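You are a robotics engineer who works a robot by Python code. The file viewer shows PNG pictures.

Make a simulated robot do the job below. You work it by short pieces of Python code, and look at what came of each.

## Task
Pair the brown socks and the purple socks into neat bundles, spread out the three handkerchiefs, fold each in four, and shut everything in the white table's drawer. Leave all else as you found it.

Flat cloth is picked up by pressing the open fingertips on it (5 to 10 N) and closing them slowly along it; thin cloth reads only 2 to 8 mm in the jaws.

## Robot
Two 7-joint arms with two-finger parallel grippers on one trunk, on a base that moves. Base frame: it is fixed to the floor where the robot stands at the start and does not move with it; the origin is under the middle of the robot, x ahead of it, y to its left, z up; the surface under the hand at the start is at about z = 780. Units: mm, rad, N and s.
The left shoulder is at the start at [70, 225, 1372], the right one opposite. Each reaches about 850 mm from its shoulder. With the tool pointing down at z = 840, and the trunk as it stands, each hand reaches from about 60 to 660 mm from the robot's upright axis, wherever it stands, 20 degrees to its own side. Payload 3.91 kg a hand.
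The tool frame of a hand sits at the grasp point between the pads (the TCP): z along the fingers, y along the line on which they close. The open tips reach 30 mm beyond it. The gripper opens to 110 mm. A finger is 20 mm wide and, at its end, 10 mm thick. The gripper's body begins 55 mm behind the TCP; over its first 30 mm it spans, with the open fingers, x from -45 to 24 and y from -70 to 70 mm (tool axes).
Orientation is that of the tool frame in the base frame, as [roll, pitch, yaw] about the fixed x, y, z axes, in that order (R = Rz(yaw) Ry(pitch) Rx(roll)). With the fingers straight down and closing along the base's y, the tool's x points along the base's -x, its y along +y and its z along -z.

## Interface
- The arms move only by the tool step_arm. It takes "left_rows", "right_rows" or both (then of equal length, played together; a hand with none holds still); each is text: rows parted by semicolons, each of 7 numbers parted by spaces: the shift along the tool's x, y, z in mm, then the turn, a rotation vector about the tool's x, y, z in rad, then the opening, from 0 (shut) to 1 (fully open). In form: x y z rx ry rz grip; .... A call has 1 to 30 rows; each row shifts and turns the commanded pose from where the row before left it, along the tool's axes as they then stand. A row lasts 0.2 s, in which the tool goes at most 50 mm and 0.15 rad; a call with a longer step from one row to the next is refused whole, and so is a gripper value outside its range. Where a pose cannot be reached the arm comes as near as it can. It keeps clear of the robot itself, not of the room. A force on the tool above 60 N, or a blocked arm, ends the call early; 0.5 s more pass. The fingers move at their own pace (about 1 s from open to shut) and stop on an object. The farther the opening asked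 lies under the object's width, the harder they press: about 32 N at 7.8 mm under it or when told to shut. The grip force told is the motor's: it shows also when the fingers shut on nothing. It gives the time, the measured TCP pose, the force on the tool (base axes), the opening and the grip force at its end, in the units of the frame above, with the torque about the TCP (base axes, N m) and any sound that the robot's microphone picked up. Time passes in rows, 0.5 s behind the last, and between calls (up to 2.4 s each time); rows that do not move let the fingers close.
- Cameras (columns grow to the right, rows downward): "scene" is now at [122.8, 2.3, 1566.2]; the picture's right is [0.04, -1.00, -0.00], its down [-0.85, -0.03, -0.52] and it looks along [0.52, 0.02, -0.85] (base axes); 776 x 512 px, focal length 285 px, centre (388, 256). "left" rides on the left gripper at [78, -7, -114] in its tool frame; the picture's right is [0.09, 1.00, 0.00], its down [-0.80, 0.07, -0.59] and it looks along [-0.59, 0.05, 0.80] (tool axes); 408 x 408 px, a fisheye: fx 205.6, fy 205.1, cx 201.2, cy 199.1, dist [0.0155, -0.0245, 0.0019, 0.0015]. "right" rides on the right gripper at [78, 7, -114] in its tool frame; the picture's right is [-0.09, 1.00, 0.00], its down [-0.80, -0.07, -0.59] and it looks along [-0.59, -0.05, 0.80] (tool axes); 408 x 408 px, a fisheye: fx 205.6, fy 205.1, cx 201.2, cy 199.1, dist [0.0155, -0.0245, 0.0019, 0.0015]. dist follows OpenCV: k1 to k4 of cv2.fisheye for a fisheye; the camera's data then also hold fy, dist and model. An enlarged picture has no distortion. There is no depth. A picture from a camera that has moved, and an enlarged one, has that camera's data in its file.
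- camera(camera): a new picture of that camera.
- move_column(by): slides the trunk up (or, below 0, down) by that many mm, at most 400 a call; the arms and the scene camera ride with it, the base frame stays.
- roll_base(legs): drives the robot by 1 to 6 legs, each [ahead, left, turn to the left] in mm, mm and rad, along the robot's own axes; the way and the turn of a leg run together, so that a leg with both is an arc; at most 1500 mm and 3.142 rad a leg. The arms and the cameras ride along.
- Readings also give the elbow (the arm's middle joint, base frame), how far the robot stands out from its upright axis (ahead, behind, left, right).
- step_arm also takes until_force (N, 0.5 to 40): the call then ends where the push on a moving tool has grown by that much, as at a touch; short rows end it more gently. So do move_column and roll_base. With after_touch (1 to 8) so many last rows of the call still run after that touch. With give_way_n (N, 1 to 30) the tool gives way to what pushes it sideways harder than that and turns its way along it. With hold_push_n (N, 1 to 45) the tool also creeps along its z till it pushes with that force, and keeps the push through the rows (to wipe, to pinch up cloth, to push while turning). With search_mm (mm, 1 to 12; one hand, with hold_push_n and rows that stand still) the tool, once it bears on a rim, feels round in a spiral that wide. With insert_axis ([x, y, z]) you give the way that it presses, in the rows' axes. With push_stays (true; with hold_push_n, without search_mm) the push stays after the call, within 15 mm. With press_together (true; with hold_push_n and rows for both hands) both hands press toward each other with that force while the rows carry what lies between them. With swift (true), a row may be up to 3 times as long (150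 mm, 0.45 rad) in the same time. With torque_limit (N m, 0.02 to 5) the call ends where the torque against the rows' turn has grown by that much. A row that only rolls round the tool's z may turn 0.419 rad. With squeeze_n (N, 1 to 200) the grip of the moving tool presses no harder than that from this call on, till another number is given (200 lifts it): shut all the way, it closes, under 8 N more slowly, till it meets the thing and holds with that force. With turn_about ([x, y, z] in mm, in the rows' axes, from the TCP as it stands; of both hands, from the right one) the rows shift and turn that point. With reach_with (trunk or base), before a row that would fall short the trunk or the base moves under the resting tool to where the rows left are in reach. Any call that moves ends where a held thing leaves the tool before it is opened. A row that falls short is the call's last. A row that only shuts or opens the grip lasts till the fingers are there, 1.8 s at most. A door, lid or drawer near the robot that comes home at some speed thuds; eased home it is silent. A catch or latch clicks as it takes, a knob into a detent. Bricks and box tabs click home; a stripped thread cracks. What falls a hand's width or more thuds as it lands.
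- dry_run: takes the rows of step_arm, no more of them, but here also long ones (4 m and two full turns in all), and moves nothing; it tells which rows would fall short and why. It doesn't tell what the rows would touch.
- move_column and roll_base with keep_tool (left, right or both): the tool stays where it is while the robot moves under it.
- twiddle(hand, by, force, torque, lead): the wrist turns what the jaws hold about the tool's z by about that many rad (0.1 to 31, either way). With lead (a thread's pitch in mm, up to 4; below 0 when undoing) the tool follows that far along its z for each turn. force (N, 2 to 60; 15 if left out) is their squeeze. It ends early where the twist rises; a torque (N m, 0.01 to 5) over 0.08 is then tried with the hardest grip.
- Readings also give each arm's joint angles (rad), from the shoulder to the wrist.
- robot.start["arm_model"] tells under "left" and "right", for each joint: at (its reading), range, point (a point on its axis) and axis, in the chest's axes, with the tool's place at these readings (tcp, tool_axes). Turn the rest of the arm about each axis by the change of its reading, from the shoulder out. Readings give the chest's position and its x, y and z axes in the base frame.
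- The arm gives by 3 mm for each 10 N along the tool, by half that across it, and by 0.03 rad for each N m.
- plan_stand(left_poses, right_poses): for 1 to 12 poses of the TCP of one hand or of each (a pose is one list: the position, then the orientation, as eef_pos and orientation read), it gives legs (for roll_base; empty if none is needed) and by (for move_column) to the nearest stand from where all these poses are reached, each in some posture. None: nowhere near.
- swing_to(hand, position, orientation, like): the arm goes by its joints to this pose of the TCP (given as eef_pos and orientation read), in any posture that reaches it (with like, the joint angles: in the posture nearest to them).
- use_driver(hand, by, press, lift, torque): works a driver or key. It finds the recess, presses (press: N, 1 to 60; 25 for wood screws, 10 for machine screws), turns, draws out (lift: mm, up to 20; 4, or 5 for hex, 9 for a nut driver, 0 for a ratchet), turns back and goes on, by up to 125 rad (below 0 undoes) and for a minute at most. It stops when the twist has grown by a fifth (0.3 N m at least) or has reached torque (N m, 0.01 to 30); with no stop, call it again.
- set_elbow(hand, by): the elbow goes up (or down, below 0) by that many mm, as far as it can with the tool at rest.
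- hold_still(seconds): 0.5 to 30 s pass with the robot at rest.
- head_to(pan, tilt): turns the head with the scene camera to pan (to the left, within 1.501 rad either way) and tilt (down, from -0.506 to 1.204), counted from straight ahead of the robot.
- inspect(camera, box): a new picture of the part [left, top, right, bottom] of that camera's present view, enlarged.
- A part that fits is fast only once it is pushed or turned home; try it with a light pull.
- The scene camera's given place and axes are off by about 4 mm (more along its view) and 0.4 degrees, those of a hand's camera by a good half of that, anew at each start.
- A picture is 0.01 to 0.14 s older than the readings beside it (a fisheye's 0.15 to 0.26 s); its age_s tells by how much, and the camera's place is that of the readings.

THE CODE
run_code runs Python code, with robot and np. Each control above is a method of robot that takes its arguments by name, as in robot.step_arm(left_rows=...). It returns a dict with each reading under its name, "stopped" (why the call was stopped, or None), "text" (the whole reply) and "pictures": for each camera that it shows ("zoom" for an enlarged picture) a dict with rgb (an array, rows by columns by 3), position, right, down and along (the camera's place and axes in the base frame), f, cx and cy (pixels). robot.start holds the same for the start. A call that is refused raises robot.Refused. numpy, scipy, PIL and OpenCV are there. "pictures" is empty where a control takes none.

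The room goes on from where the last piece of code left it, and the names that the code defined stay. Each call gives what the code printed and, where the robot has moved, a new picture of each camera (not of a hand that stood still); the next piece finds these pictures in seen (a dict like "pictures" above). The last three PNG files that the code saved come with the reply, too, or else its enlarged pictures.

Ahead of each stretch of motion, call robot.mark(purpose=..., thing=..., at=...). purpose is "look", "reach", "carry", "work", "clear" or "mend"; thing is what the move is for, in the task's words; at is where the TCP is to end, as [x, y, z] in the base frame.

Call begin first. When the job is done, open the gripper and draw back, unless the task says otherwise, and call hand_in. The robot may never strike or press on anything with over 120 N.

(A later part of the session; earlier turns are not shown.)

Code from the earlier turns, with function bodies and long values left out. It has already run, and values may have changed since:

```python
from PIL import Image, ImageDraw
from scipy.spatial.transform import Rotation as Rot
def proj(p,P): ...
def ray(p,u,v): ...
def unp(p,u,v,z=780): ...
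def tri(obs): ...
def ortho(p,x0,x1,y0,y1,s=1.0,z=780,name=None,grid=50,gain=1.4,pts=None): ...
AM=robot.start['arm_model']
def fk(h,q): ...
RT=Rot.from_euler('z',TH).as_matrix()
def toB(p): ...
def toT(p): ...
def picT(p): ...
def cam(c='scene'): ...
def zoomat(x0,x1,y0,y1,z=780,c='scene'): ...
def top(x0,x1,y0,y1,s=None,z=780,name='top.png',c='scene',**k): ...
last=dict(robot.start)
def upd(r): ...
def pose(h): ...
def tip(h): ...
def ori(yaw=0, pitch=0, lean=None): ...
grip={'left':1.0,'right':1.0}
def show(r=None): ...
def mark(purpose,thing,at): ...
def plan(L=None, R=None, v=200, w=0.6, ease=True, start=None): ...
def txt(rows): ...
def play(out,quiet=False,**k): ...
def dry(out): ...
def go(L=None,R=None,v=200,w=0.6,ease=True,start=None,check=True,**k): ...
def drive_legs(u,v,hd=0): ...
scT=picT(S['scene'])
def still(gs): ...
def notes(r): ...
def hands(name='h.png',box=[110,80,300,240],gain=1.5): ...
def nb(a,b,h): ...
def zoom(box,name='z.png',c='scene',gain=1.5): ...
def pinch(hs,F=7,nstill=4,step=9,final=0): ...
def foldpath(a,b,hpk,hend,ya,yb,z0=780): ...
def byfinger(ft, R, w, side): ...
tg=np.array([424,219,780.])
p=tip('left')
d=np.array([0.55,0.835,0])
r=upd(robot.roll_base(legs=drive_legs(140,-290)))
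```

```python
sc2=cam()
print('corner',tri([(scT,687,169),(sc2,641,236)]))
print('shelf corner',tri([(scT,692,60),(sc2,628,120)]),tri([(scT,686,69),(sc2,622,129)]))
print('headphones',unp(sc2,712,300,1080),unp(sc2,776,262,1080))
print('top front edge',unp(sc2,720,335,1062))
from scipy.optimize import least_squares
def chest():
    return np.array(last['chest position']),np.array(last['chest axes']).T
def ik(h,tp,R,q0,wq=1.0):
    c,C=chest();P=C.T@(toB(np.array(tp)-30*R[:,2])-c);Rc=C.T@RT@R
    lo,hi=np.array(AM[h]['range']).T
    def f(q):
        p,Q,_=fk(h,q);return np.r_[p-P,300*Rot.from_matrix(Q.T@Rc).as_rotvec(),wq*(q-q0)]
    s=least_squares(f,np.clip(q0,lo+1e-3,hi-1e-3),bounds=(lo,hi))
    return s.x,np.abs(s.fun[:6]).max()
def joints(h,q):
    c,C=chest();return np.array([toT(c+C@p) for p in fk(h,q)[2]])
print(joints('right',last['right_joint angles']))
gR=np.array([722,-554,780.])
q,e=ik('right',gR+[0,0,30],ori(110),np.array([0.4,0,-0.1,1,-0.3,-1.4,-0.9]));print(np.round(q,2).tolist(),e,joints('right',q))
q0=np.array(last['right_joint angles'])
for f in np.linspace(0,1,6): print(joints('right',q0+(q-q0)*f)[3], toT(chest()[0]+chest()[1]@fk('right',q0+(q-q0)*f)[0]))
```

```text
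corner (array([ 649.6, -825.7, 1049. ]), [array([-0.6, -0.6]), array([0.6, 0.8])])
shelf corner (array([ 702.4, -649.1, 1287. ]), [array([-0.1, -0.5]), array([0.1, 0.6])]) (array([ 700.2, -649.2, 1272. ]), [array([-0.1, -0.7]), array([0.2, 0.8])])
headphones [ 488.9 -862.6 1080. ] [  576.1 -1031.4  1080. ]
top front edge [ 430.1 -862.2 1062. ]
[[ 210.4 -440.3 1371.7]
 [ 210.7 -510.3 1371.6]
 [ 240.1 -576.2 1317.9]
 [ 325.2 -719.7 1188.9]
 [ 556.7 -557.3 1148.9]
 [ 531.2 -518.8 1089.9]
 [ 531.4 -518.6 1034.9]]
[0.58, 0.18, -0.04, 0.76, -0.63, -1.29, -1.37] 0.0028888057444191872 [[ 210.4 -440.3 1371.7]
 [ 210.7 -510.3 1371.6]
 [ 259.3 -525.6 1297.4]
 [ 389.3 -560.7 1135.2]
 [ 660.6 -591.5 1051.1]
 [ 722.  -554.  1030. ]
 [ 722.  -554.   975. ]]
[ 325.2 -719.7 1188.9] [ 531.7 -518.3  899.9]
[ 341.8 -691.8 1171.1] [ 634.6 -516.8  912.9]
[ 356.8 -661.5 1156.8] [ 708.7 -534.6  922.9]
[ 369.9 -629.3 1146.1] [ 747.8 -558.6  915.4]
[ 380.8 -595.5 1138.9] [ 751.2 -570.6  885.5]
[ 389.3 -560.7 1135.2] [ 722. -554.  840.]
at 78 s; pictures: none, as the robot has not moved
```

```python
gR=np.array([721,-549.5,780.]);gL=np.array([615.5,-260,780.])
def swing(h,tp,R,q0):
    q,e=ik(h,tp,R,np.array(q0,float))
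    r=upd(robot.swing_to(hand=h,position=[float(x) for x in toB(np.array(tp)-30*R[:,2])],orientation=[float(x) for x in Rot.from_matrix(RT@R).as_euler('xyz')],like=[float(x) for x in q]));notes(r);return r
mark('reach','far purple sock',gR+[0,0,40])
r=swing('right',gR+[0,0,60],ori(110.4),q);show(r)
r=go(L=[(gL+[-8,15,45],ori(-69.6),30),(gL+[0,0,8],None,30)],R=[(gR+[0,0,35],None,30),(gR+[0,0,8],None,30)],v=[150,70]);show(r)
hands()
```

```text
left tip [ 561.6 -157.2  865. ] zax [   0.    1. -100.] yaw -68 F [-0.1  0.3 -0.7] w 30.1 gf 0.0 elb [ 210.8  -59.8 1071. ] q [-0.05, 0.01, -0.26, 1.72, -0.09, -1.67, -0.84]
right tip [ 721.5 -549.3  839.7] zax [   0.    0. -100.] yaw 110 F [-0.4  2.4 -0.2] w 41.9 gf 0.0 elb [ 379.1 -555.5 1128. ] q [0.54, 0.16, 0.04, 0.9, -0.74, -1.4, -1.3]
base [ 138.8 -285.3] 0.004 chest z 1371.8 t 82.0
left tip [ 615.2 -261.1  787.8] zax [  -0.   -0. -100.] yaw -69 F [-0.1 -0.8  1.2] w 30.1 gf 0.0 elb [ 297.9 -101.3 1088. ] q [0.25, -0.12, -0.45, 1.14, -0.04, -1.41, -0.71]
right tip [ 720.  -549.5  788.2] zax [  -0.    0. -100.] yaw 110 F [ 0.9  0.3 -0.6] w 31.3 gf 0.0 elb [ 390.5 -560.8 1138. ] q [0.59, 0.18, -0.09, 0.69, -0.61, -1.21, -1.36]
base [ 138.8 -285.3] 0.004 chest z 1371.8 t 84.6
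at 85 s; pictures: scene, right, left, h.png
```

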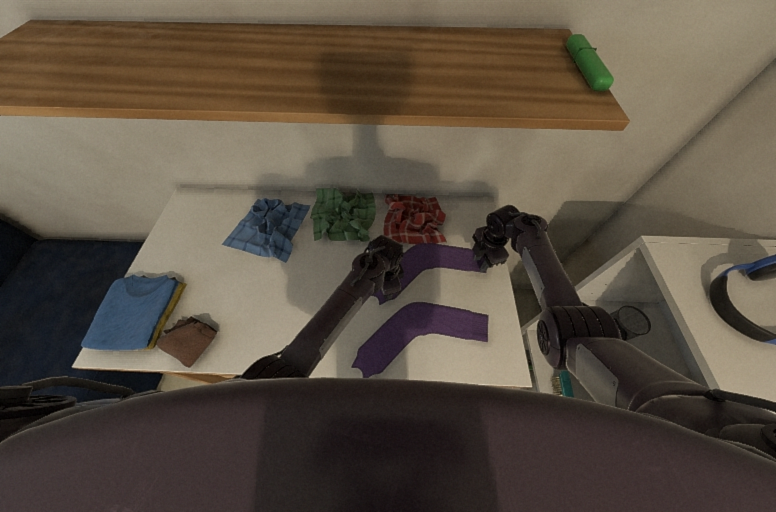

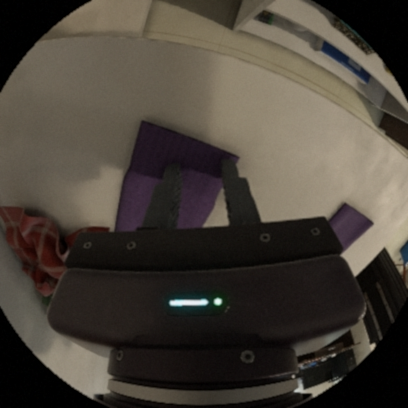

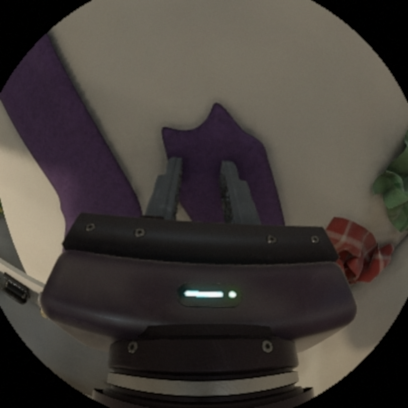

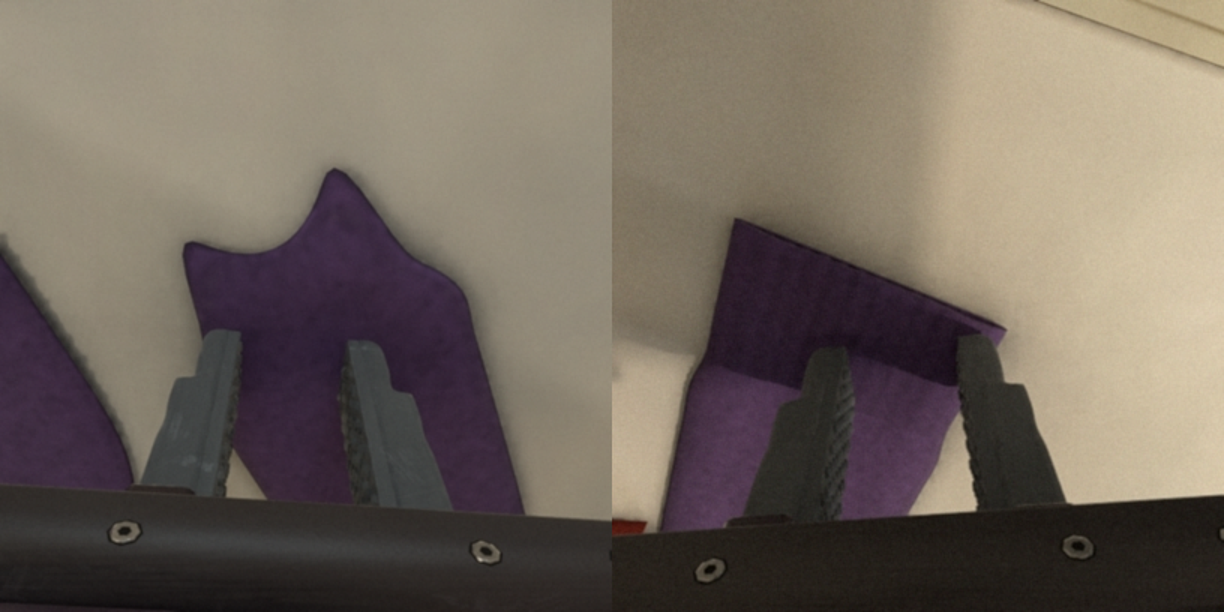

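```python
r=pinch(['left','right'],7,step=10);show(r)
ok=last['left_grip_width']>1.0 and last['right_grip_width']>1.0
o=np.array([370,-215,0.]);ca=np.array([0.312,-0.950,0]);cb=np.array([0.950,0.312,0])
aL,aR=31.5,339
if ok:
    mark('carry','far purple sock',nb(aR,165,180))
    r=go(L=[(gL+[0,0,40],),(gL+[-20,0,125],),(nb(aL,165,150),ori(-71.8))],R=[(gR+[0,0,40],),(gR+[-20,0,125],),(nb(aR,165,150),ori(108.2))],v=130);show(r)
    zoom([330,220,530,390])
hands()
```

```text
left tip [ 616.7 -261.4  782.3] zax [  -0.   -0. -100.] yaw -69 F [0.2 0.7 6.7] w 2.5 gf 3.8 elb [ 301.8 -102.7 1090. ] q [0.26, -0.12, -0.45, 1.1, -0.04, -1.38, -0.71]
right tip [ 721.6 -548.9  782.2] zax [   1.   -0. -100.] yaw 110 F [2.  1.8 7.7] w 4.0 gf 7.4 elb [ 395.7 -559.3 1141. ] q [0.61, 0.18, -0.12, 0.64, -0.58, -1.17, -1.38]
base [ 138.8 -285.3] 0.004 chest z 1371.9 t 92.2
left tip [ 534.7 -192.4  925.7] zax [  -0.    0. -100.] yaw -72 F [ 1.3 -0.4 -0.5] w 2.5 gf 3.5 elb [ 203.1  -66.  1072. ] q [-0.08, -0.0, -0.36, 1.91, -0.11, -1.84, -0.8]
right tip [ 631.6 -486.9  926.7] zax [  -1.    0. -100.] yaw 109 F [ 2.2  0.6 -1.1] w 4.0 gf 6.8 elb [ 280.  -484.6 1081. ] q [0.17, -0.08, 0.08, 1.65, -0.37, -1.84, -1.6]
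base [ 138.8 -285.3] 0.004 chest z 1371.9 t 96.0
at 96 s; pictures: scene, right, left, z.png, h.png
```

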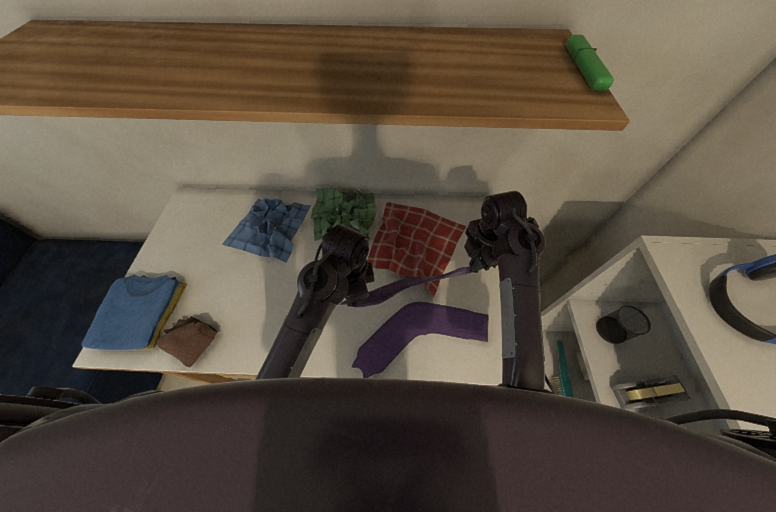

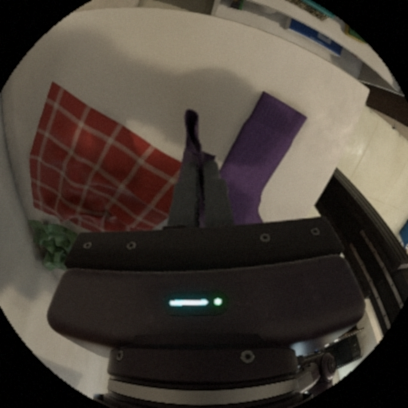

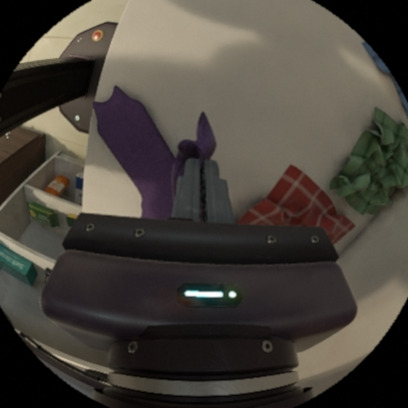

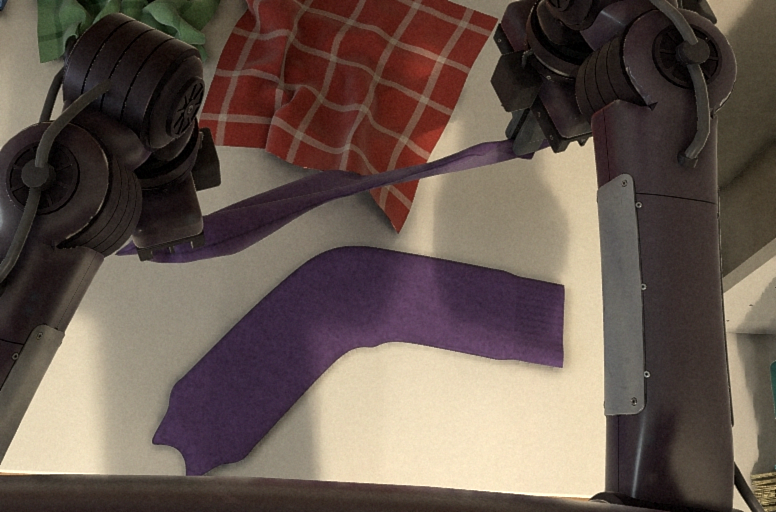

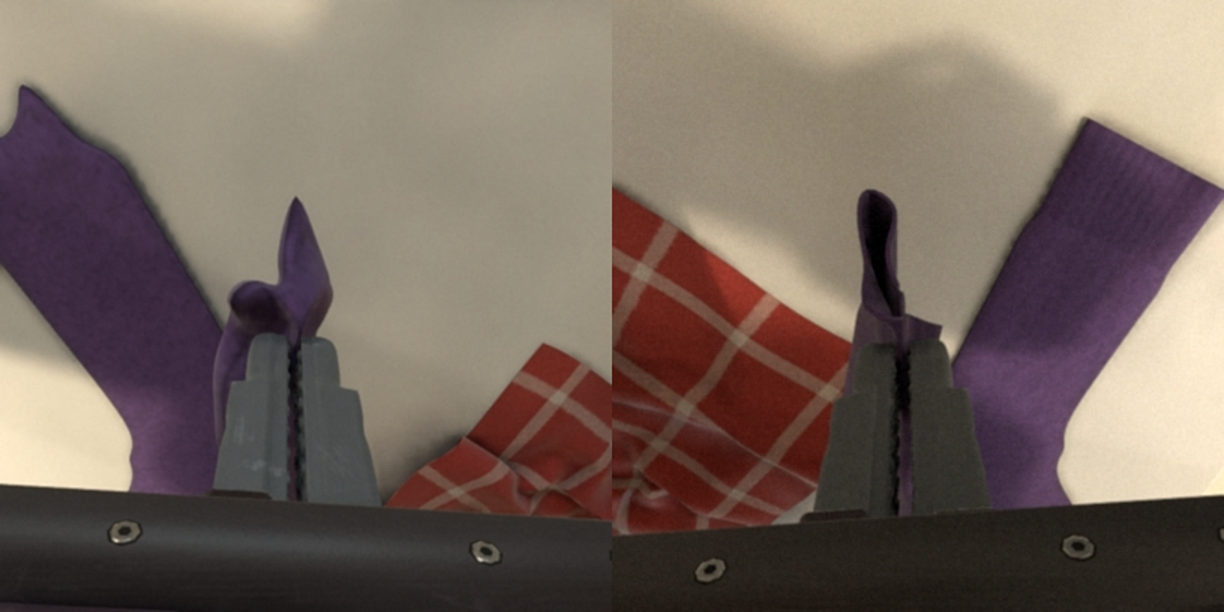

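```python
pz=zoom([370,245,470,310],gain=2)
```

```text
at 96 s; pictures: z.png
```

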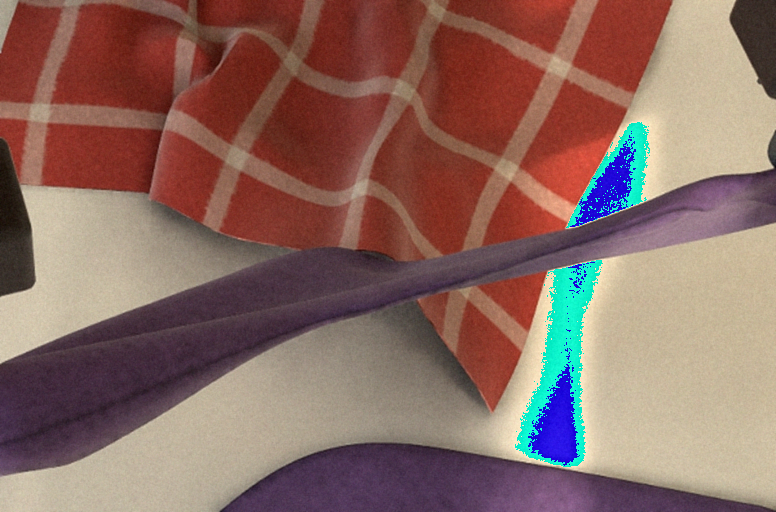

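```python
def zoom(box,name='z.png',c='scene',gain=1.5):
    p=picT(robot.inspect(camera=c,box=box)['pictures']['zoom'])
    Image.fromarray(np.clip(p['rgb']*float(gain),0,255).astype(np.uint8)).save(name);return p
mark('mend','far purple sock',nb(aR,190,260))
out=plan(L=[(nb(aL,190,230),ori(-71.8,lean=(15,18)))],R=[(nb(aR,190,230),ori(108.2,lean=(15,18)))],v=130)
t=dry(out)
if 'short' not in t:
    r=play(out);show(r)
    pz=zoom([340,190,500,310],gain=1.7)
```

```text
dry(5): every row is in reach
left tip [ 560.7 -185.5 1009.9] zax [ 25.   7. -97.] yaw -72 F [ 0.7 -0.9 -0.4] w 2.5 gf 3.9 elb [ 229.1  -20.5 1075. ] q [0.01, 0.16, -0.49, 2.13, -0.14, -1.87, -0.62]
right tip [ 655.7 -477.6 1010.1] zax [ 25.   8. -97.] yaw 108 F [-0.6  0.2  1.8] w 4.0 gf 6.9 elb [ 272.8 -457.7 1083. ] q [0.15, -0.18, 0.14, 1.91, -0.39, -1.8, -1.66]
base [ 138.8 -285.3] 0.004 chest z 1371.9 t 98.2
at 98 s; pictures: scene, right, left, z.png
```

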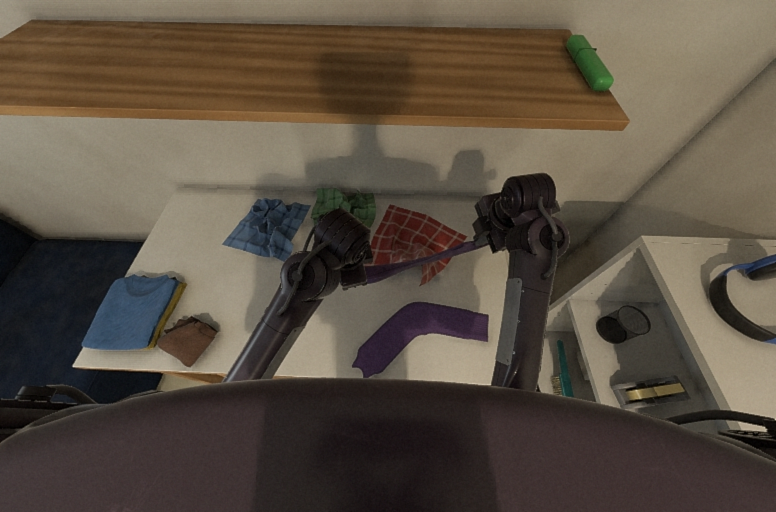

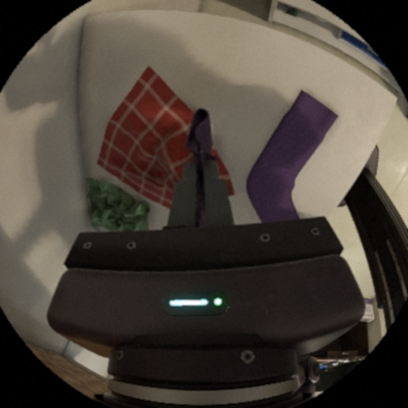

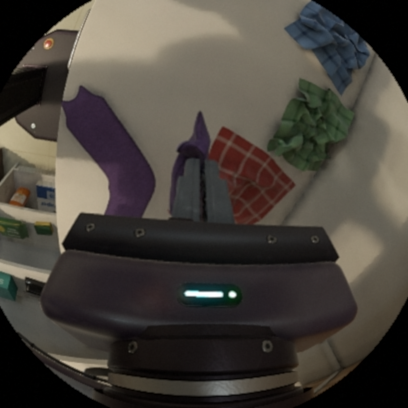

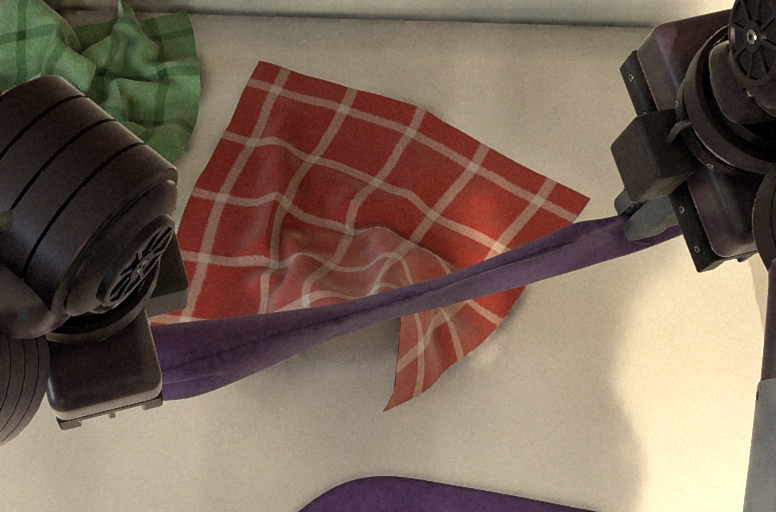

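```python
arc=[(195,150),(180,120),(140,108),(105,92),(76,62),(58,30),(52,12)]
mark('carry','far purple sock',nb(aR,52,42))
r=go(L=[(nb(aL,b,h),ori(-71.8)) for b,h in arc],R=[(nb(aR,b,h),ori(108.2)) for b,h in arc],v=100);show(r)
top(370,900,-640,-140,name='a.png');hands()
```

```text
left tip [ 429.3 -228.2  791.7] zax [   0.    0. -100.] yaw -72 F [ 2.5 -0.1  0.2] w 2.5 gf 3.9 elb [ 149.9   -9.  1081. ] q [-0.25, 0.2, -0.64, 1.76, -0.06, -1.44, -0.54]
right tip [ 526.8 -519.7  791.1] zax [   0.    1. -100.] yaw 108 F [ 2.1  0.4 -0.4] w 4.0 gf 7.1 elb [ 174.7 -519.6 1074. ] q [-0.18, 0.03, 0.1, 1.64, -0.43, -1.44, -1.55]
base [ 138.8 -285.3] 0.004 chest z 1371.9 t 102.7
at 103 s; pictures: scene, right, left, a.png, h.png
```

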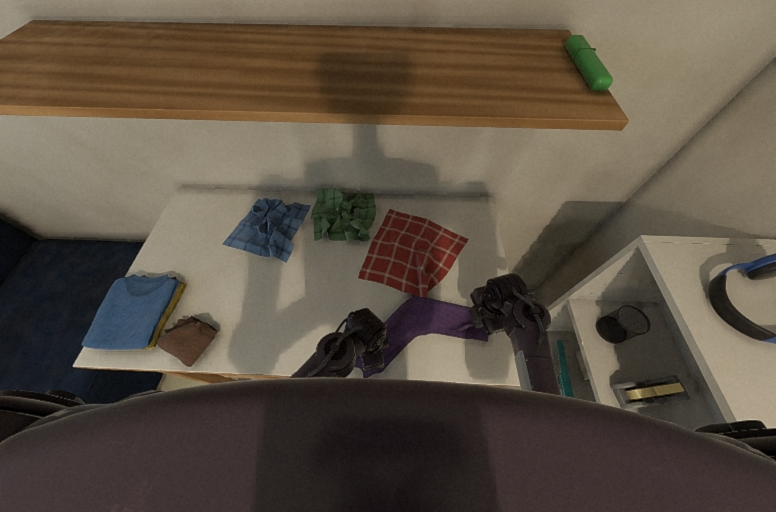

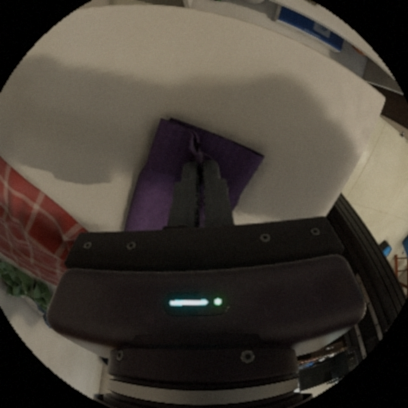

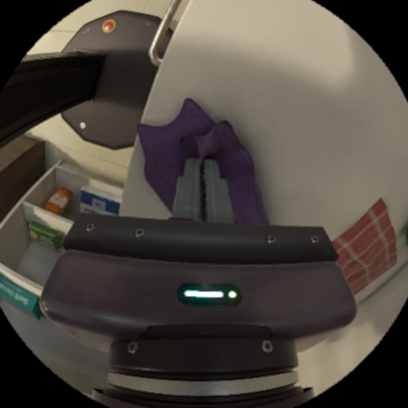

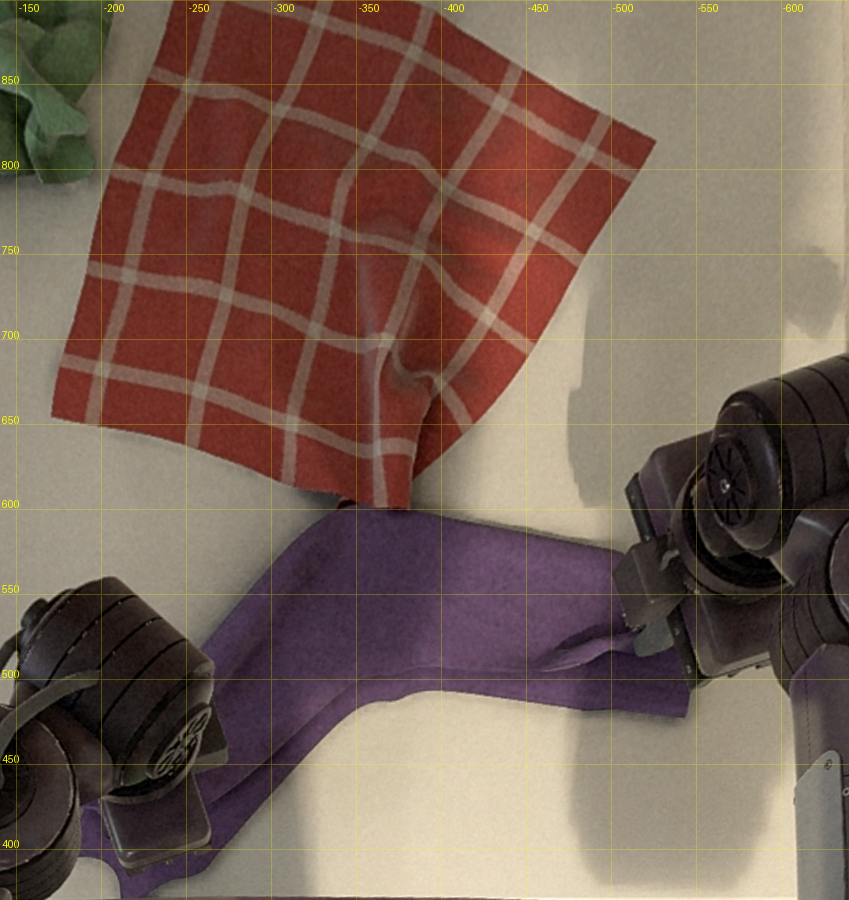

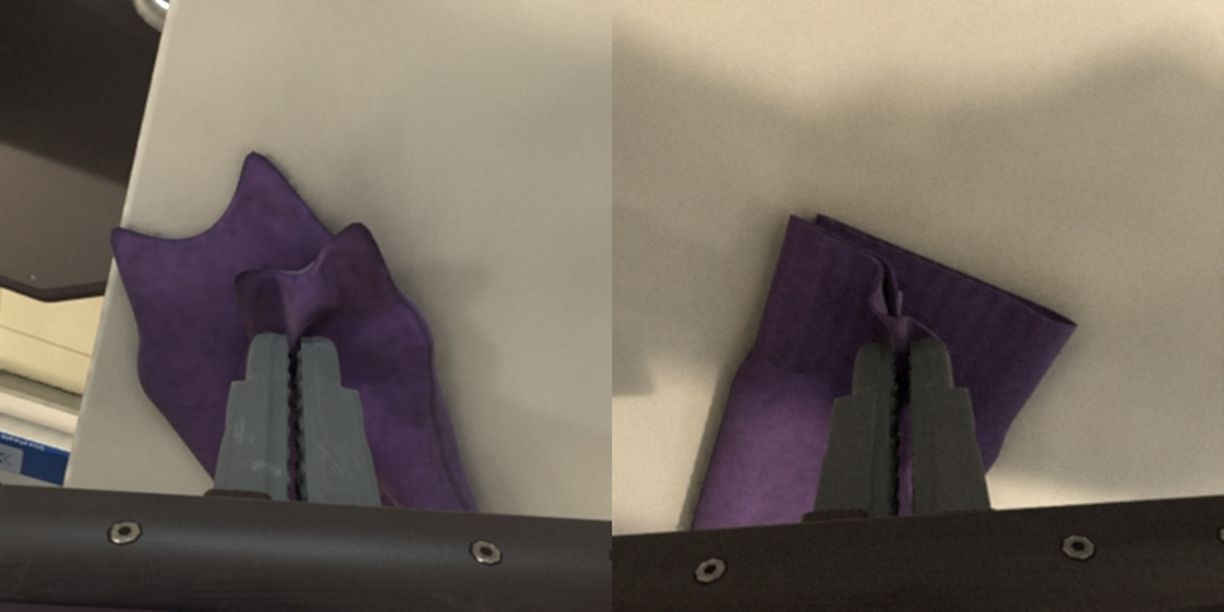

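```python
r=go(L=[(nb(aL-3,41,9),None,0),(nb(aL-3,41,7),None,0)],R=[(nb(aR,42,9),None,0),(nb(aR,42,7),None,0)],v=40)
mark('clear','far purple sock',nb(aR,25,80))
r=go(L=[(nb(aL-3,30,7),None,34),(nb(aL-3,25,12),None,40),(nb(aL-3,25,45),None,40)],R=[(nb(aR,30,7),None,34),(nb(aR,25,12),None,40),(nb(aR,25,45),None,40)],v=[20,30,100]);show(r)
top(370,700,-600,-160,name='a.png');hands();pz=zoom([395,270,455,315],gain=1.7)
```

```text
left tip [ 402.7 -234.   824.8] zax [  -0.    0. -100.] yaw -72 F [-0.1 -0.2 -1.1] w 40.0 gf 0.2 elb [ 137.5    6.4 1087. ] q [-0.29, 0.26, -0.7, 1.9, -0.04, -1.51, -0.49]
right tip [ 499.2 -529.3  825.4] zax [   0.    0. -100.] yaw 108 F [0.  1.4 0.4] w 40.0 gf 0.1 elb [ 146.4 -501.4 1078. ] q [-0.28, -0.04, 0.18, 1.82, -0.49, -1.53, -1.57]
base [ 138.8 -285.3] 0.004 chest z 1371.9 t 105.9
at 106 s; pictures: scene, right, left, a.png, h.png, z.png
```

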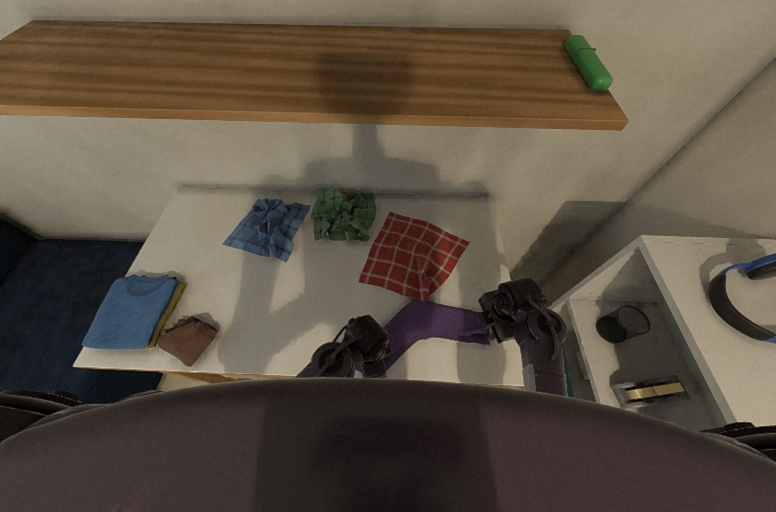

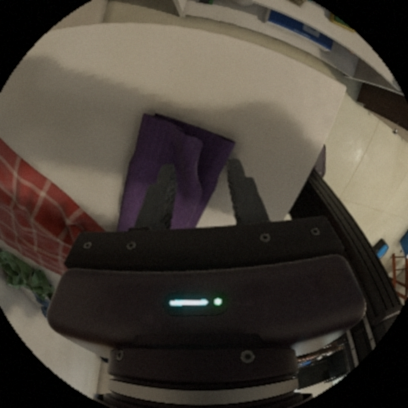

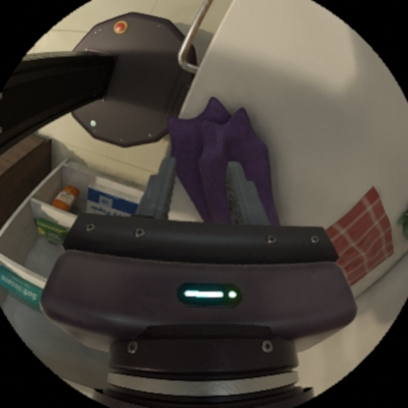

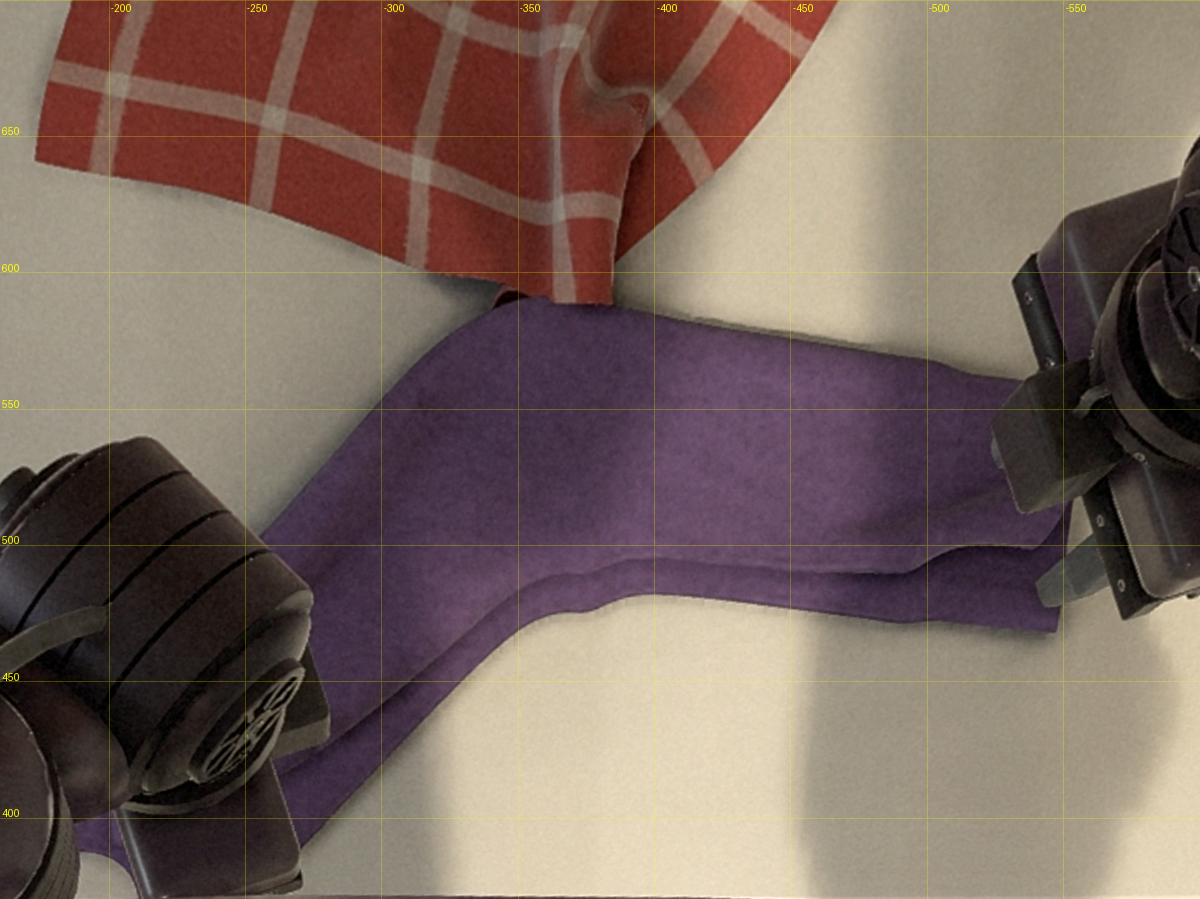

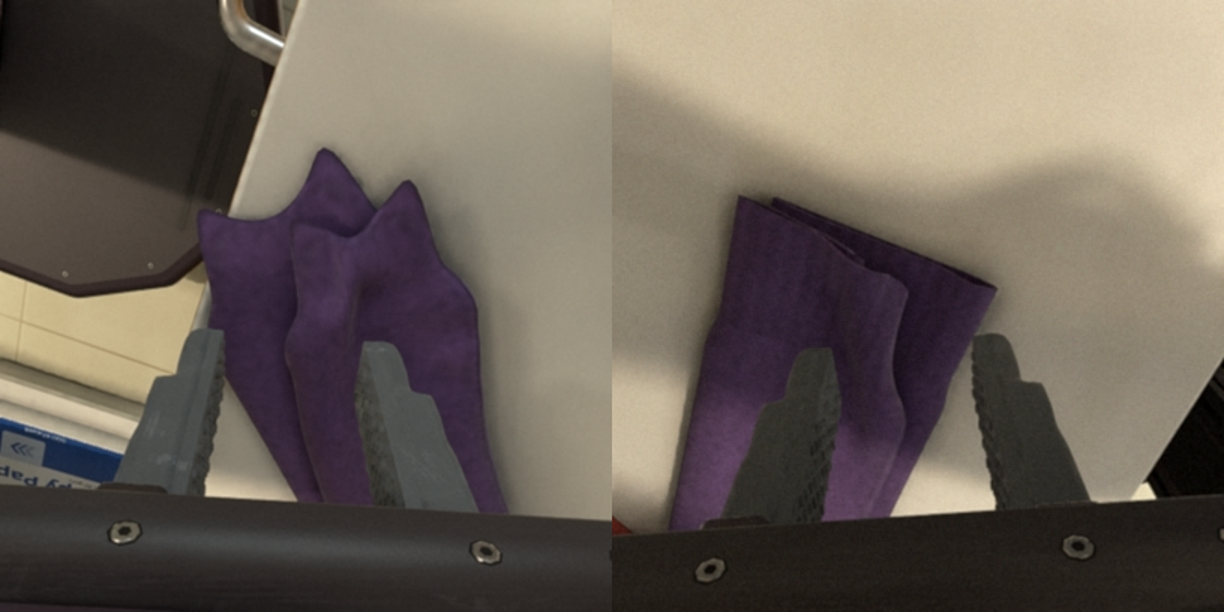

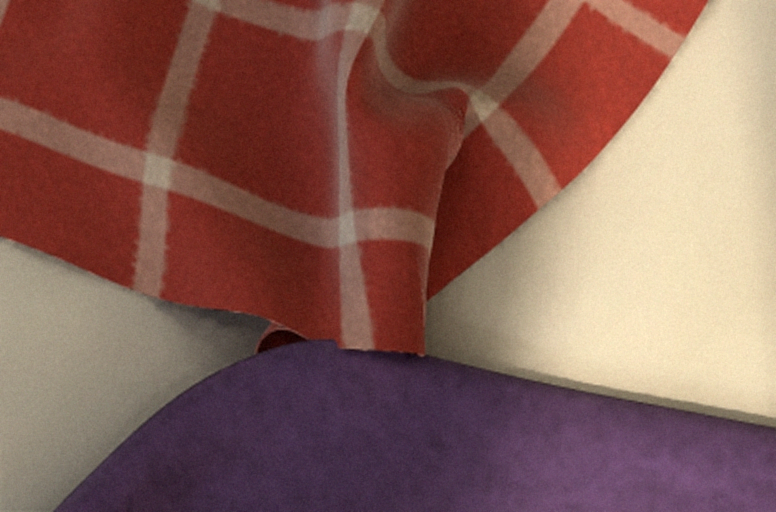

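```python
RL=ori(-72,lean=(18,-72));RR=ori(100,lean=(24,45))
pL=np.array([571,-360,780.]);pR=np.array([722,-398,780.])
mark('mend','red handkerchief',pR+[0,0,30])
out=plan(L=[(pL+[-40,40,50],ori(-72,lean=(12,-72)),0),(pL+[0,0,16],RL,0)],R=[(pR+[-45,-35,60],ori(104,lean=(16,45)),0),(pR+[0,0,12],RR,0)],v=[160,90])
t=dry(out)
dry(plan(R=[(pR+[0,0,12],RR,0),(pR+[55,-10,0],RR,0)],L=[(pL+[0,0,16],RL,0),(pL+[0,0,6],RL,0)]))
if 'short' not in t:
    r=play(out);show(r)
```

```text
dry(12): every row is in reach
dry(10): every row is in reach
left tip [ 570.9 -360.   796. ] zax [ 10. -29. -95.] yaw -72 F [ 1.4  1.2 -0.6] w 0.0 gf 24.7 elb [ 250.9 -108.3 1078. ] q [0.09, -0.14, -0.47, 1.28, -0.35, -1.18, -0.46]
right tip [ 723.  -398.4  792.1] zax [ 29.  29. -91.] yaw 97 F [-0.1  1.1  1.7] w 0.0 gf 24.8 elb [ 312.1 -466.9 1092. ] q [0.28, -0.15, 0.15, 1.07, -0.3, -1.05, -1.59]
base [ 138.8 -285.3] 0.004 chest z 1371.4 t 109.0
at 109 s; pictures: scene, right, left
```

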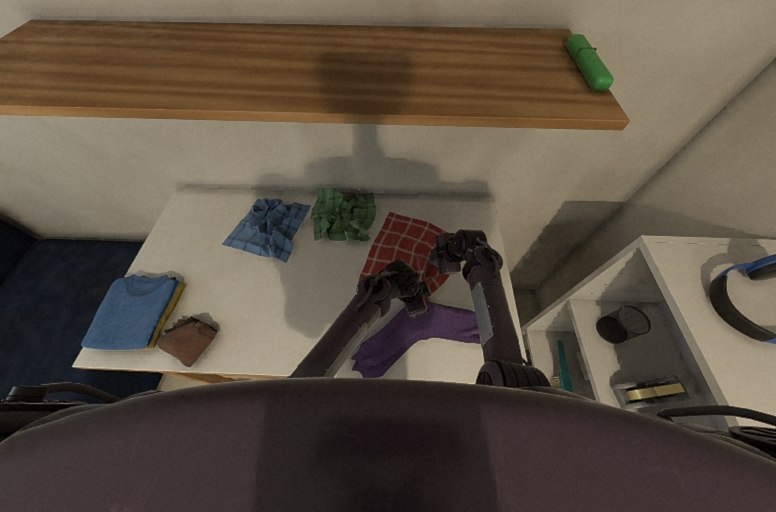

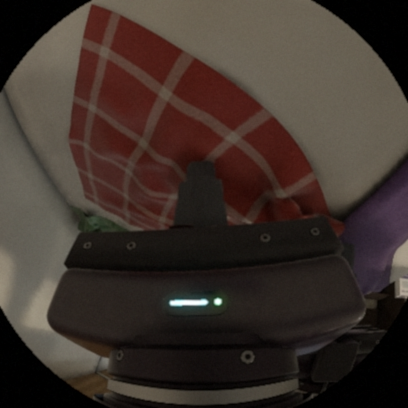

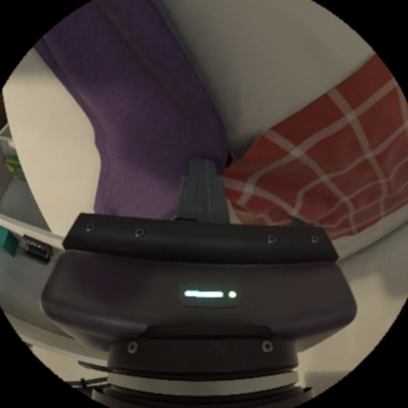

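```python
mark('mend','red handkerchief',pR+[55,-8,30])
r=go(L=[(pL+[0,0,10],RL,0)],R=[(pR+[0,0,7],RR,0)],v=50)
Rr=pose('right')[1];s=Rr.T@np.array([55,-8,0.])/8
rr=[np.zeros(7)]*5+[np.r_[s,0,0,0,0]]*8;ll=[np.zeros(7)]*13
r=upd(robot.step_arm(left_rows=txt(ll),right_rows=txt(rr),hold_push_n=8));notes(r);show(r)
hands(box=[100,60,340,260])
```

```text
left tip [ 574.5 -363.   786.3] zax [ 10. -30. -95.] yaw -72 F [0.9 0.5 7.7] w 0.0 gf 24.7 elb [ 256.7 -110.  1079. ] q [0.1, -0.14, -0.47, 1.23, -0.34, -1.13, -0.46]
right tip [ 776.5 -405.7  786.4] zax [ 29.  29. -91.] yaw 98 F [-1.9  3.8  4.8] w 0.0 gf 24.9 elb [ 378.8 -482.1 1124. ] q [0.54, -0.1, 0.17, 0.7, -0.27, -0.94, -1.62]
base [ 138.8 -285.3] 0.004 chest z 1371.4 t 113.0
at 114 s; pictures: scene, right, left, h.png
```

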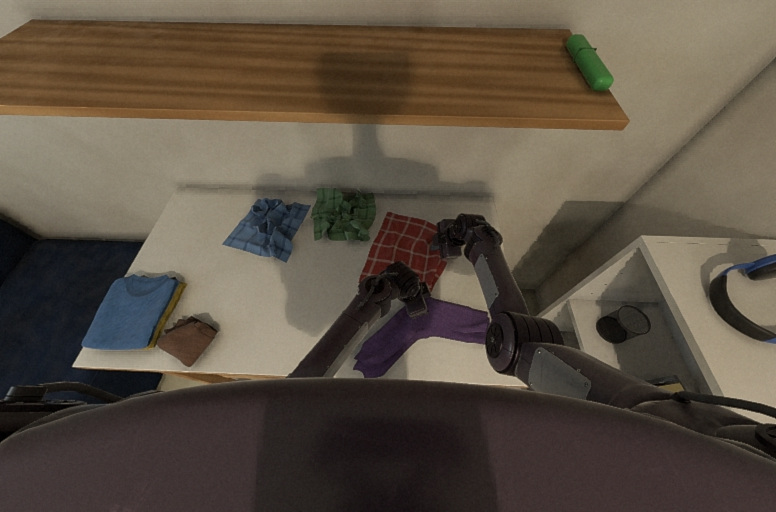

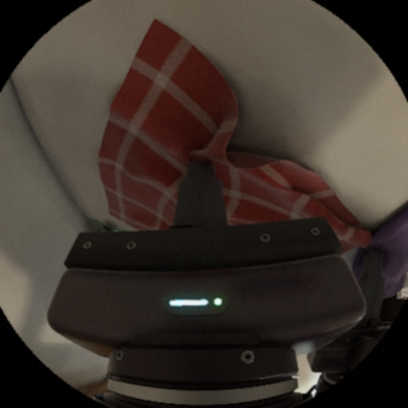

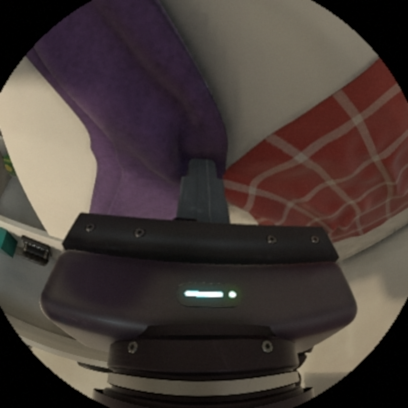

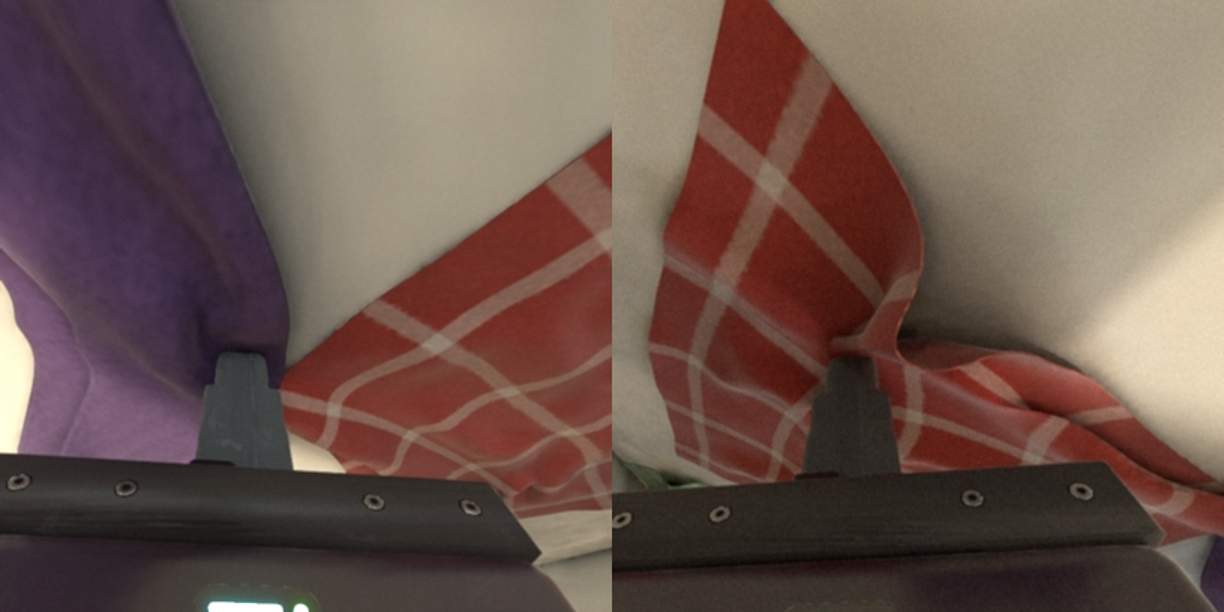

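```python
pz=zoom([385,235,475,320],gain=1.8,name='a.png');zoom([300,190,408,300],c='right',gain=2.2,name='b.png');zoom([190,140,270,220],c='left',gain=2,name='c.png')
```

```text
at 114 s; pictures: a.png, b.png, c.png
```

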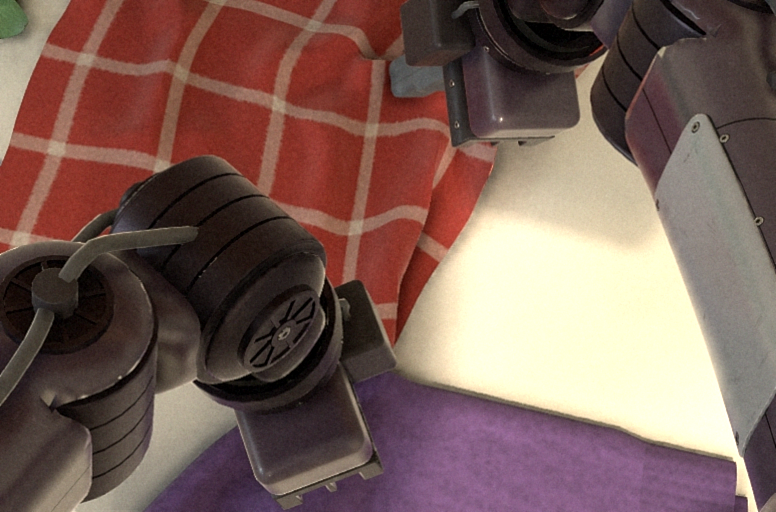

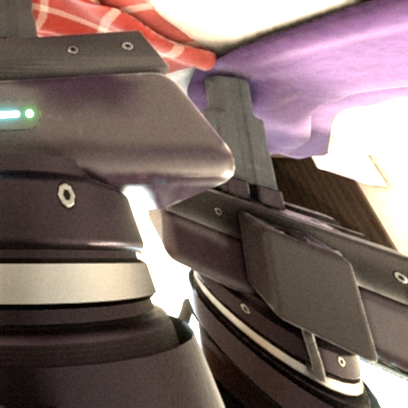

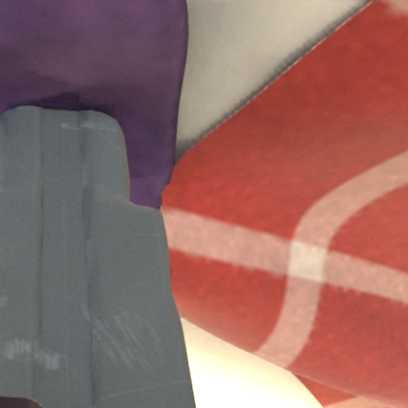

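```python
def pinch(hs,F=7,nstill=4,step=10,final=0,extra=2,**k):
    rows={}
    n=max(int(np.ceil((grip[h]*110-12)/step)) for h in hs)
    for h in hs:
        g=grip[h]; gs=[g]*nstill+list(np.linspace(g,max(12,final)/110,n+1)[1:])+[final/110]*(1+extra)
        rows[h+'_rows']=still(gs); grip[h]=final/110
    r=upd(robot.step_arm(**rows,hold_push_n=F,**k));notes(r);return r
pR=np.array([702,-388,780.]);RR=ori(88,20)
mark('mend','red handkerchief',pR+[0,0,30])
r=go(R=[(tip('right')+[-5,0,22],None,10),(pR+[0,-3,24],RR,30),(pR+[0,0,9],RR,30)],v=90)
r=pinch(['right'],7);show(r);hands(box=[100,60,340,260])
```

```text
left tip [ 574.2 -362.9  786.4] zax [ 10. -30. -95.] yaw -72 F [ 1.6 -0.2  6.5] w 0.0 gf 24.4 elb [ 256.7 -110.  1079. ] q [0.1, -0.14, -0.47, 1.23, -0.34, -1.13, -0.46]
right tip [ 702.7 -385.7  784.4] zax [  2.  34. -94.] yaw 88 F [-0.5  0.2  7.6] w 1.9 gf 4.3 elb [ 359.8 -462.  1115. ] q [0.47, -0.17, 0.26, 0.83, -0.27, -1.27, -1.43]
base [ 138.8 -285.3] 0.004 chest z 1371.5 t 123.1
at 123 s; pictures: scene, right, h.png
```

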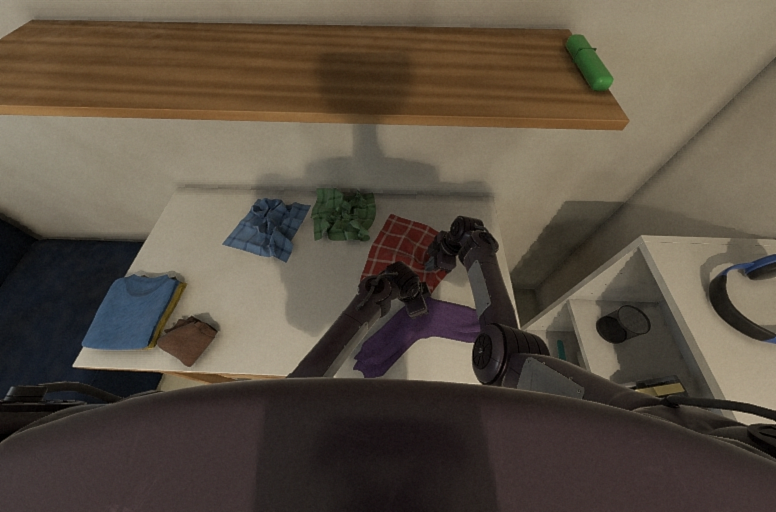

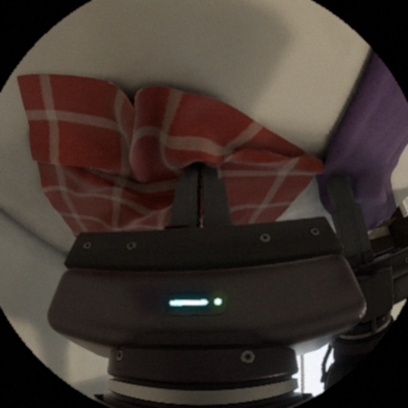

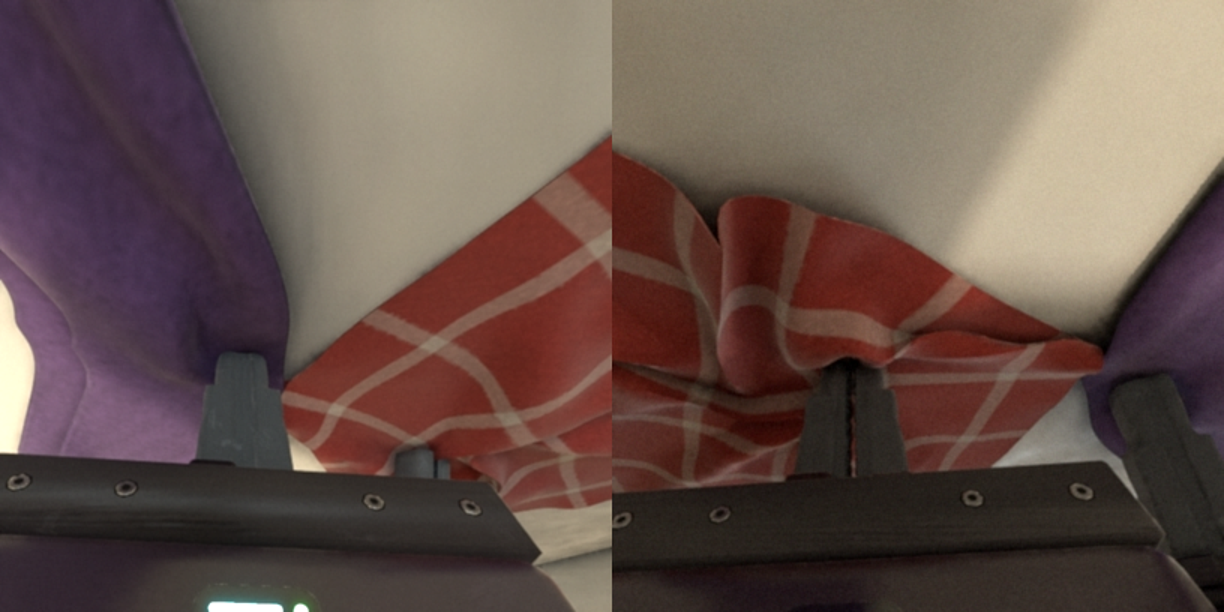

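```python
r=upd(robot.step_arm(right_rows=still([0]*3),squeeze_n=30));notes(r);show(r)
r=upd(robot.step_arm(left_rows=still([0]*5),hold_push_n=18,push_stays=True));notes(r);show(r)
```

```text
left tip [ 574.2 -362.9  786.4] zax [ 10. -30. -95.] yaw -72 F [ 1.5 -0.2  6.5] w 0.0 gf 24.8 elb [ 256.7 -110.  1079. ] q [0.1, -0.14, -0.47, 1.23, -0.34, -1.13, -0.46]
right tip [ 702.7 -385.7  784.4] zax [  2.  34. -94.] yaw 88 F [-0.7  0.4  7.7] w 1.9 gf 5.3 elb [ 359.8 -462.  1115. ] q [0.47, -0.17, 0.26, 0.83, -0.27, -1.27, -1.43]
base [ 138.8 -285.3] 0.004 chest z 1371.5 t 123.8
left tip [ 575.2 -363.9  786. ] zax [ 10. -30. -95.] yaw -72 F [-1.4  2.5 17.7] w 0.0 gf 24.7 elb [ 258.6 -111.2 1080. ] q [0.11, -0.15, -0.47, 1.21, -0.34, -1.12, -0.46]
right tip [ 702.2 -385.3  784.4] zax [  2.  34. -94.] yaw 88 F [-0.3  1.1  7.2] w 1.9 gf 3.6 elb [ 360.8 -462.1 1116. ] q [0.47, -0.17, 0.26, 0.82, -0.27, -1.27, -1.43]
base [ 138.8 -285.3] 0.004 chest z 1371.5 t 125.0
at 125 s; pictures: scene
```

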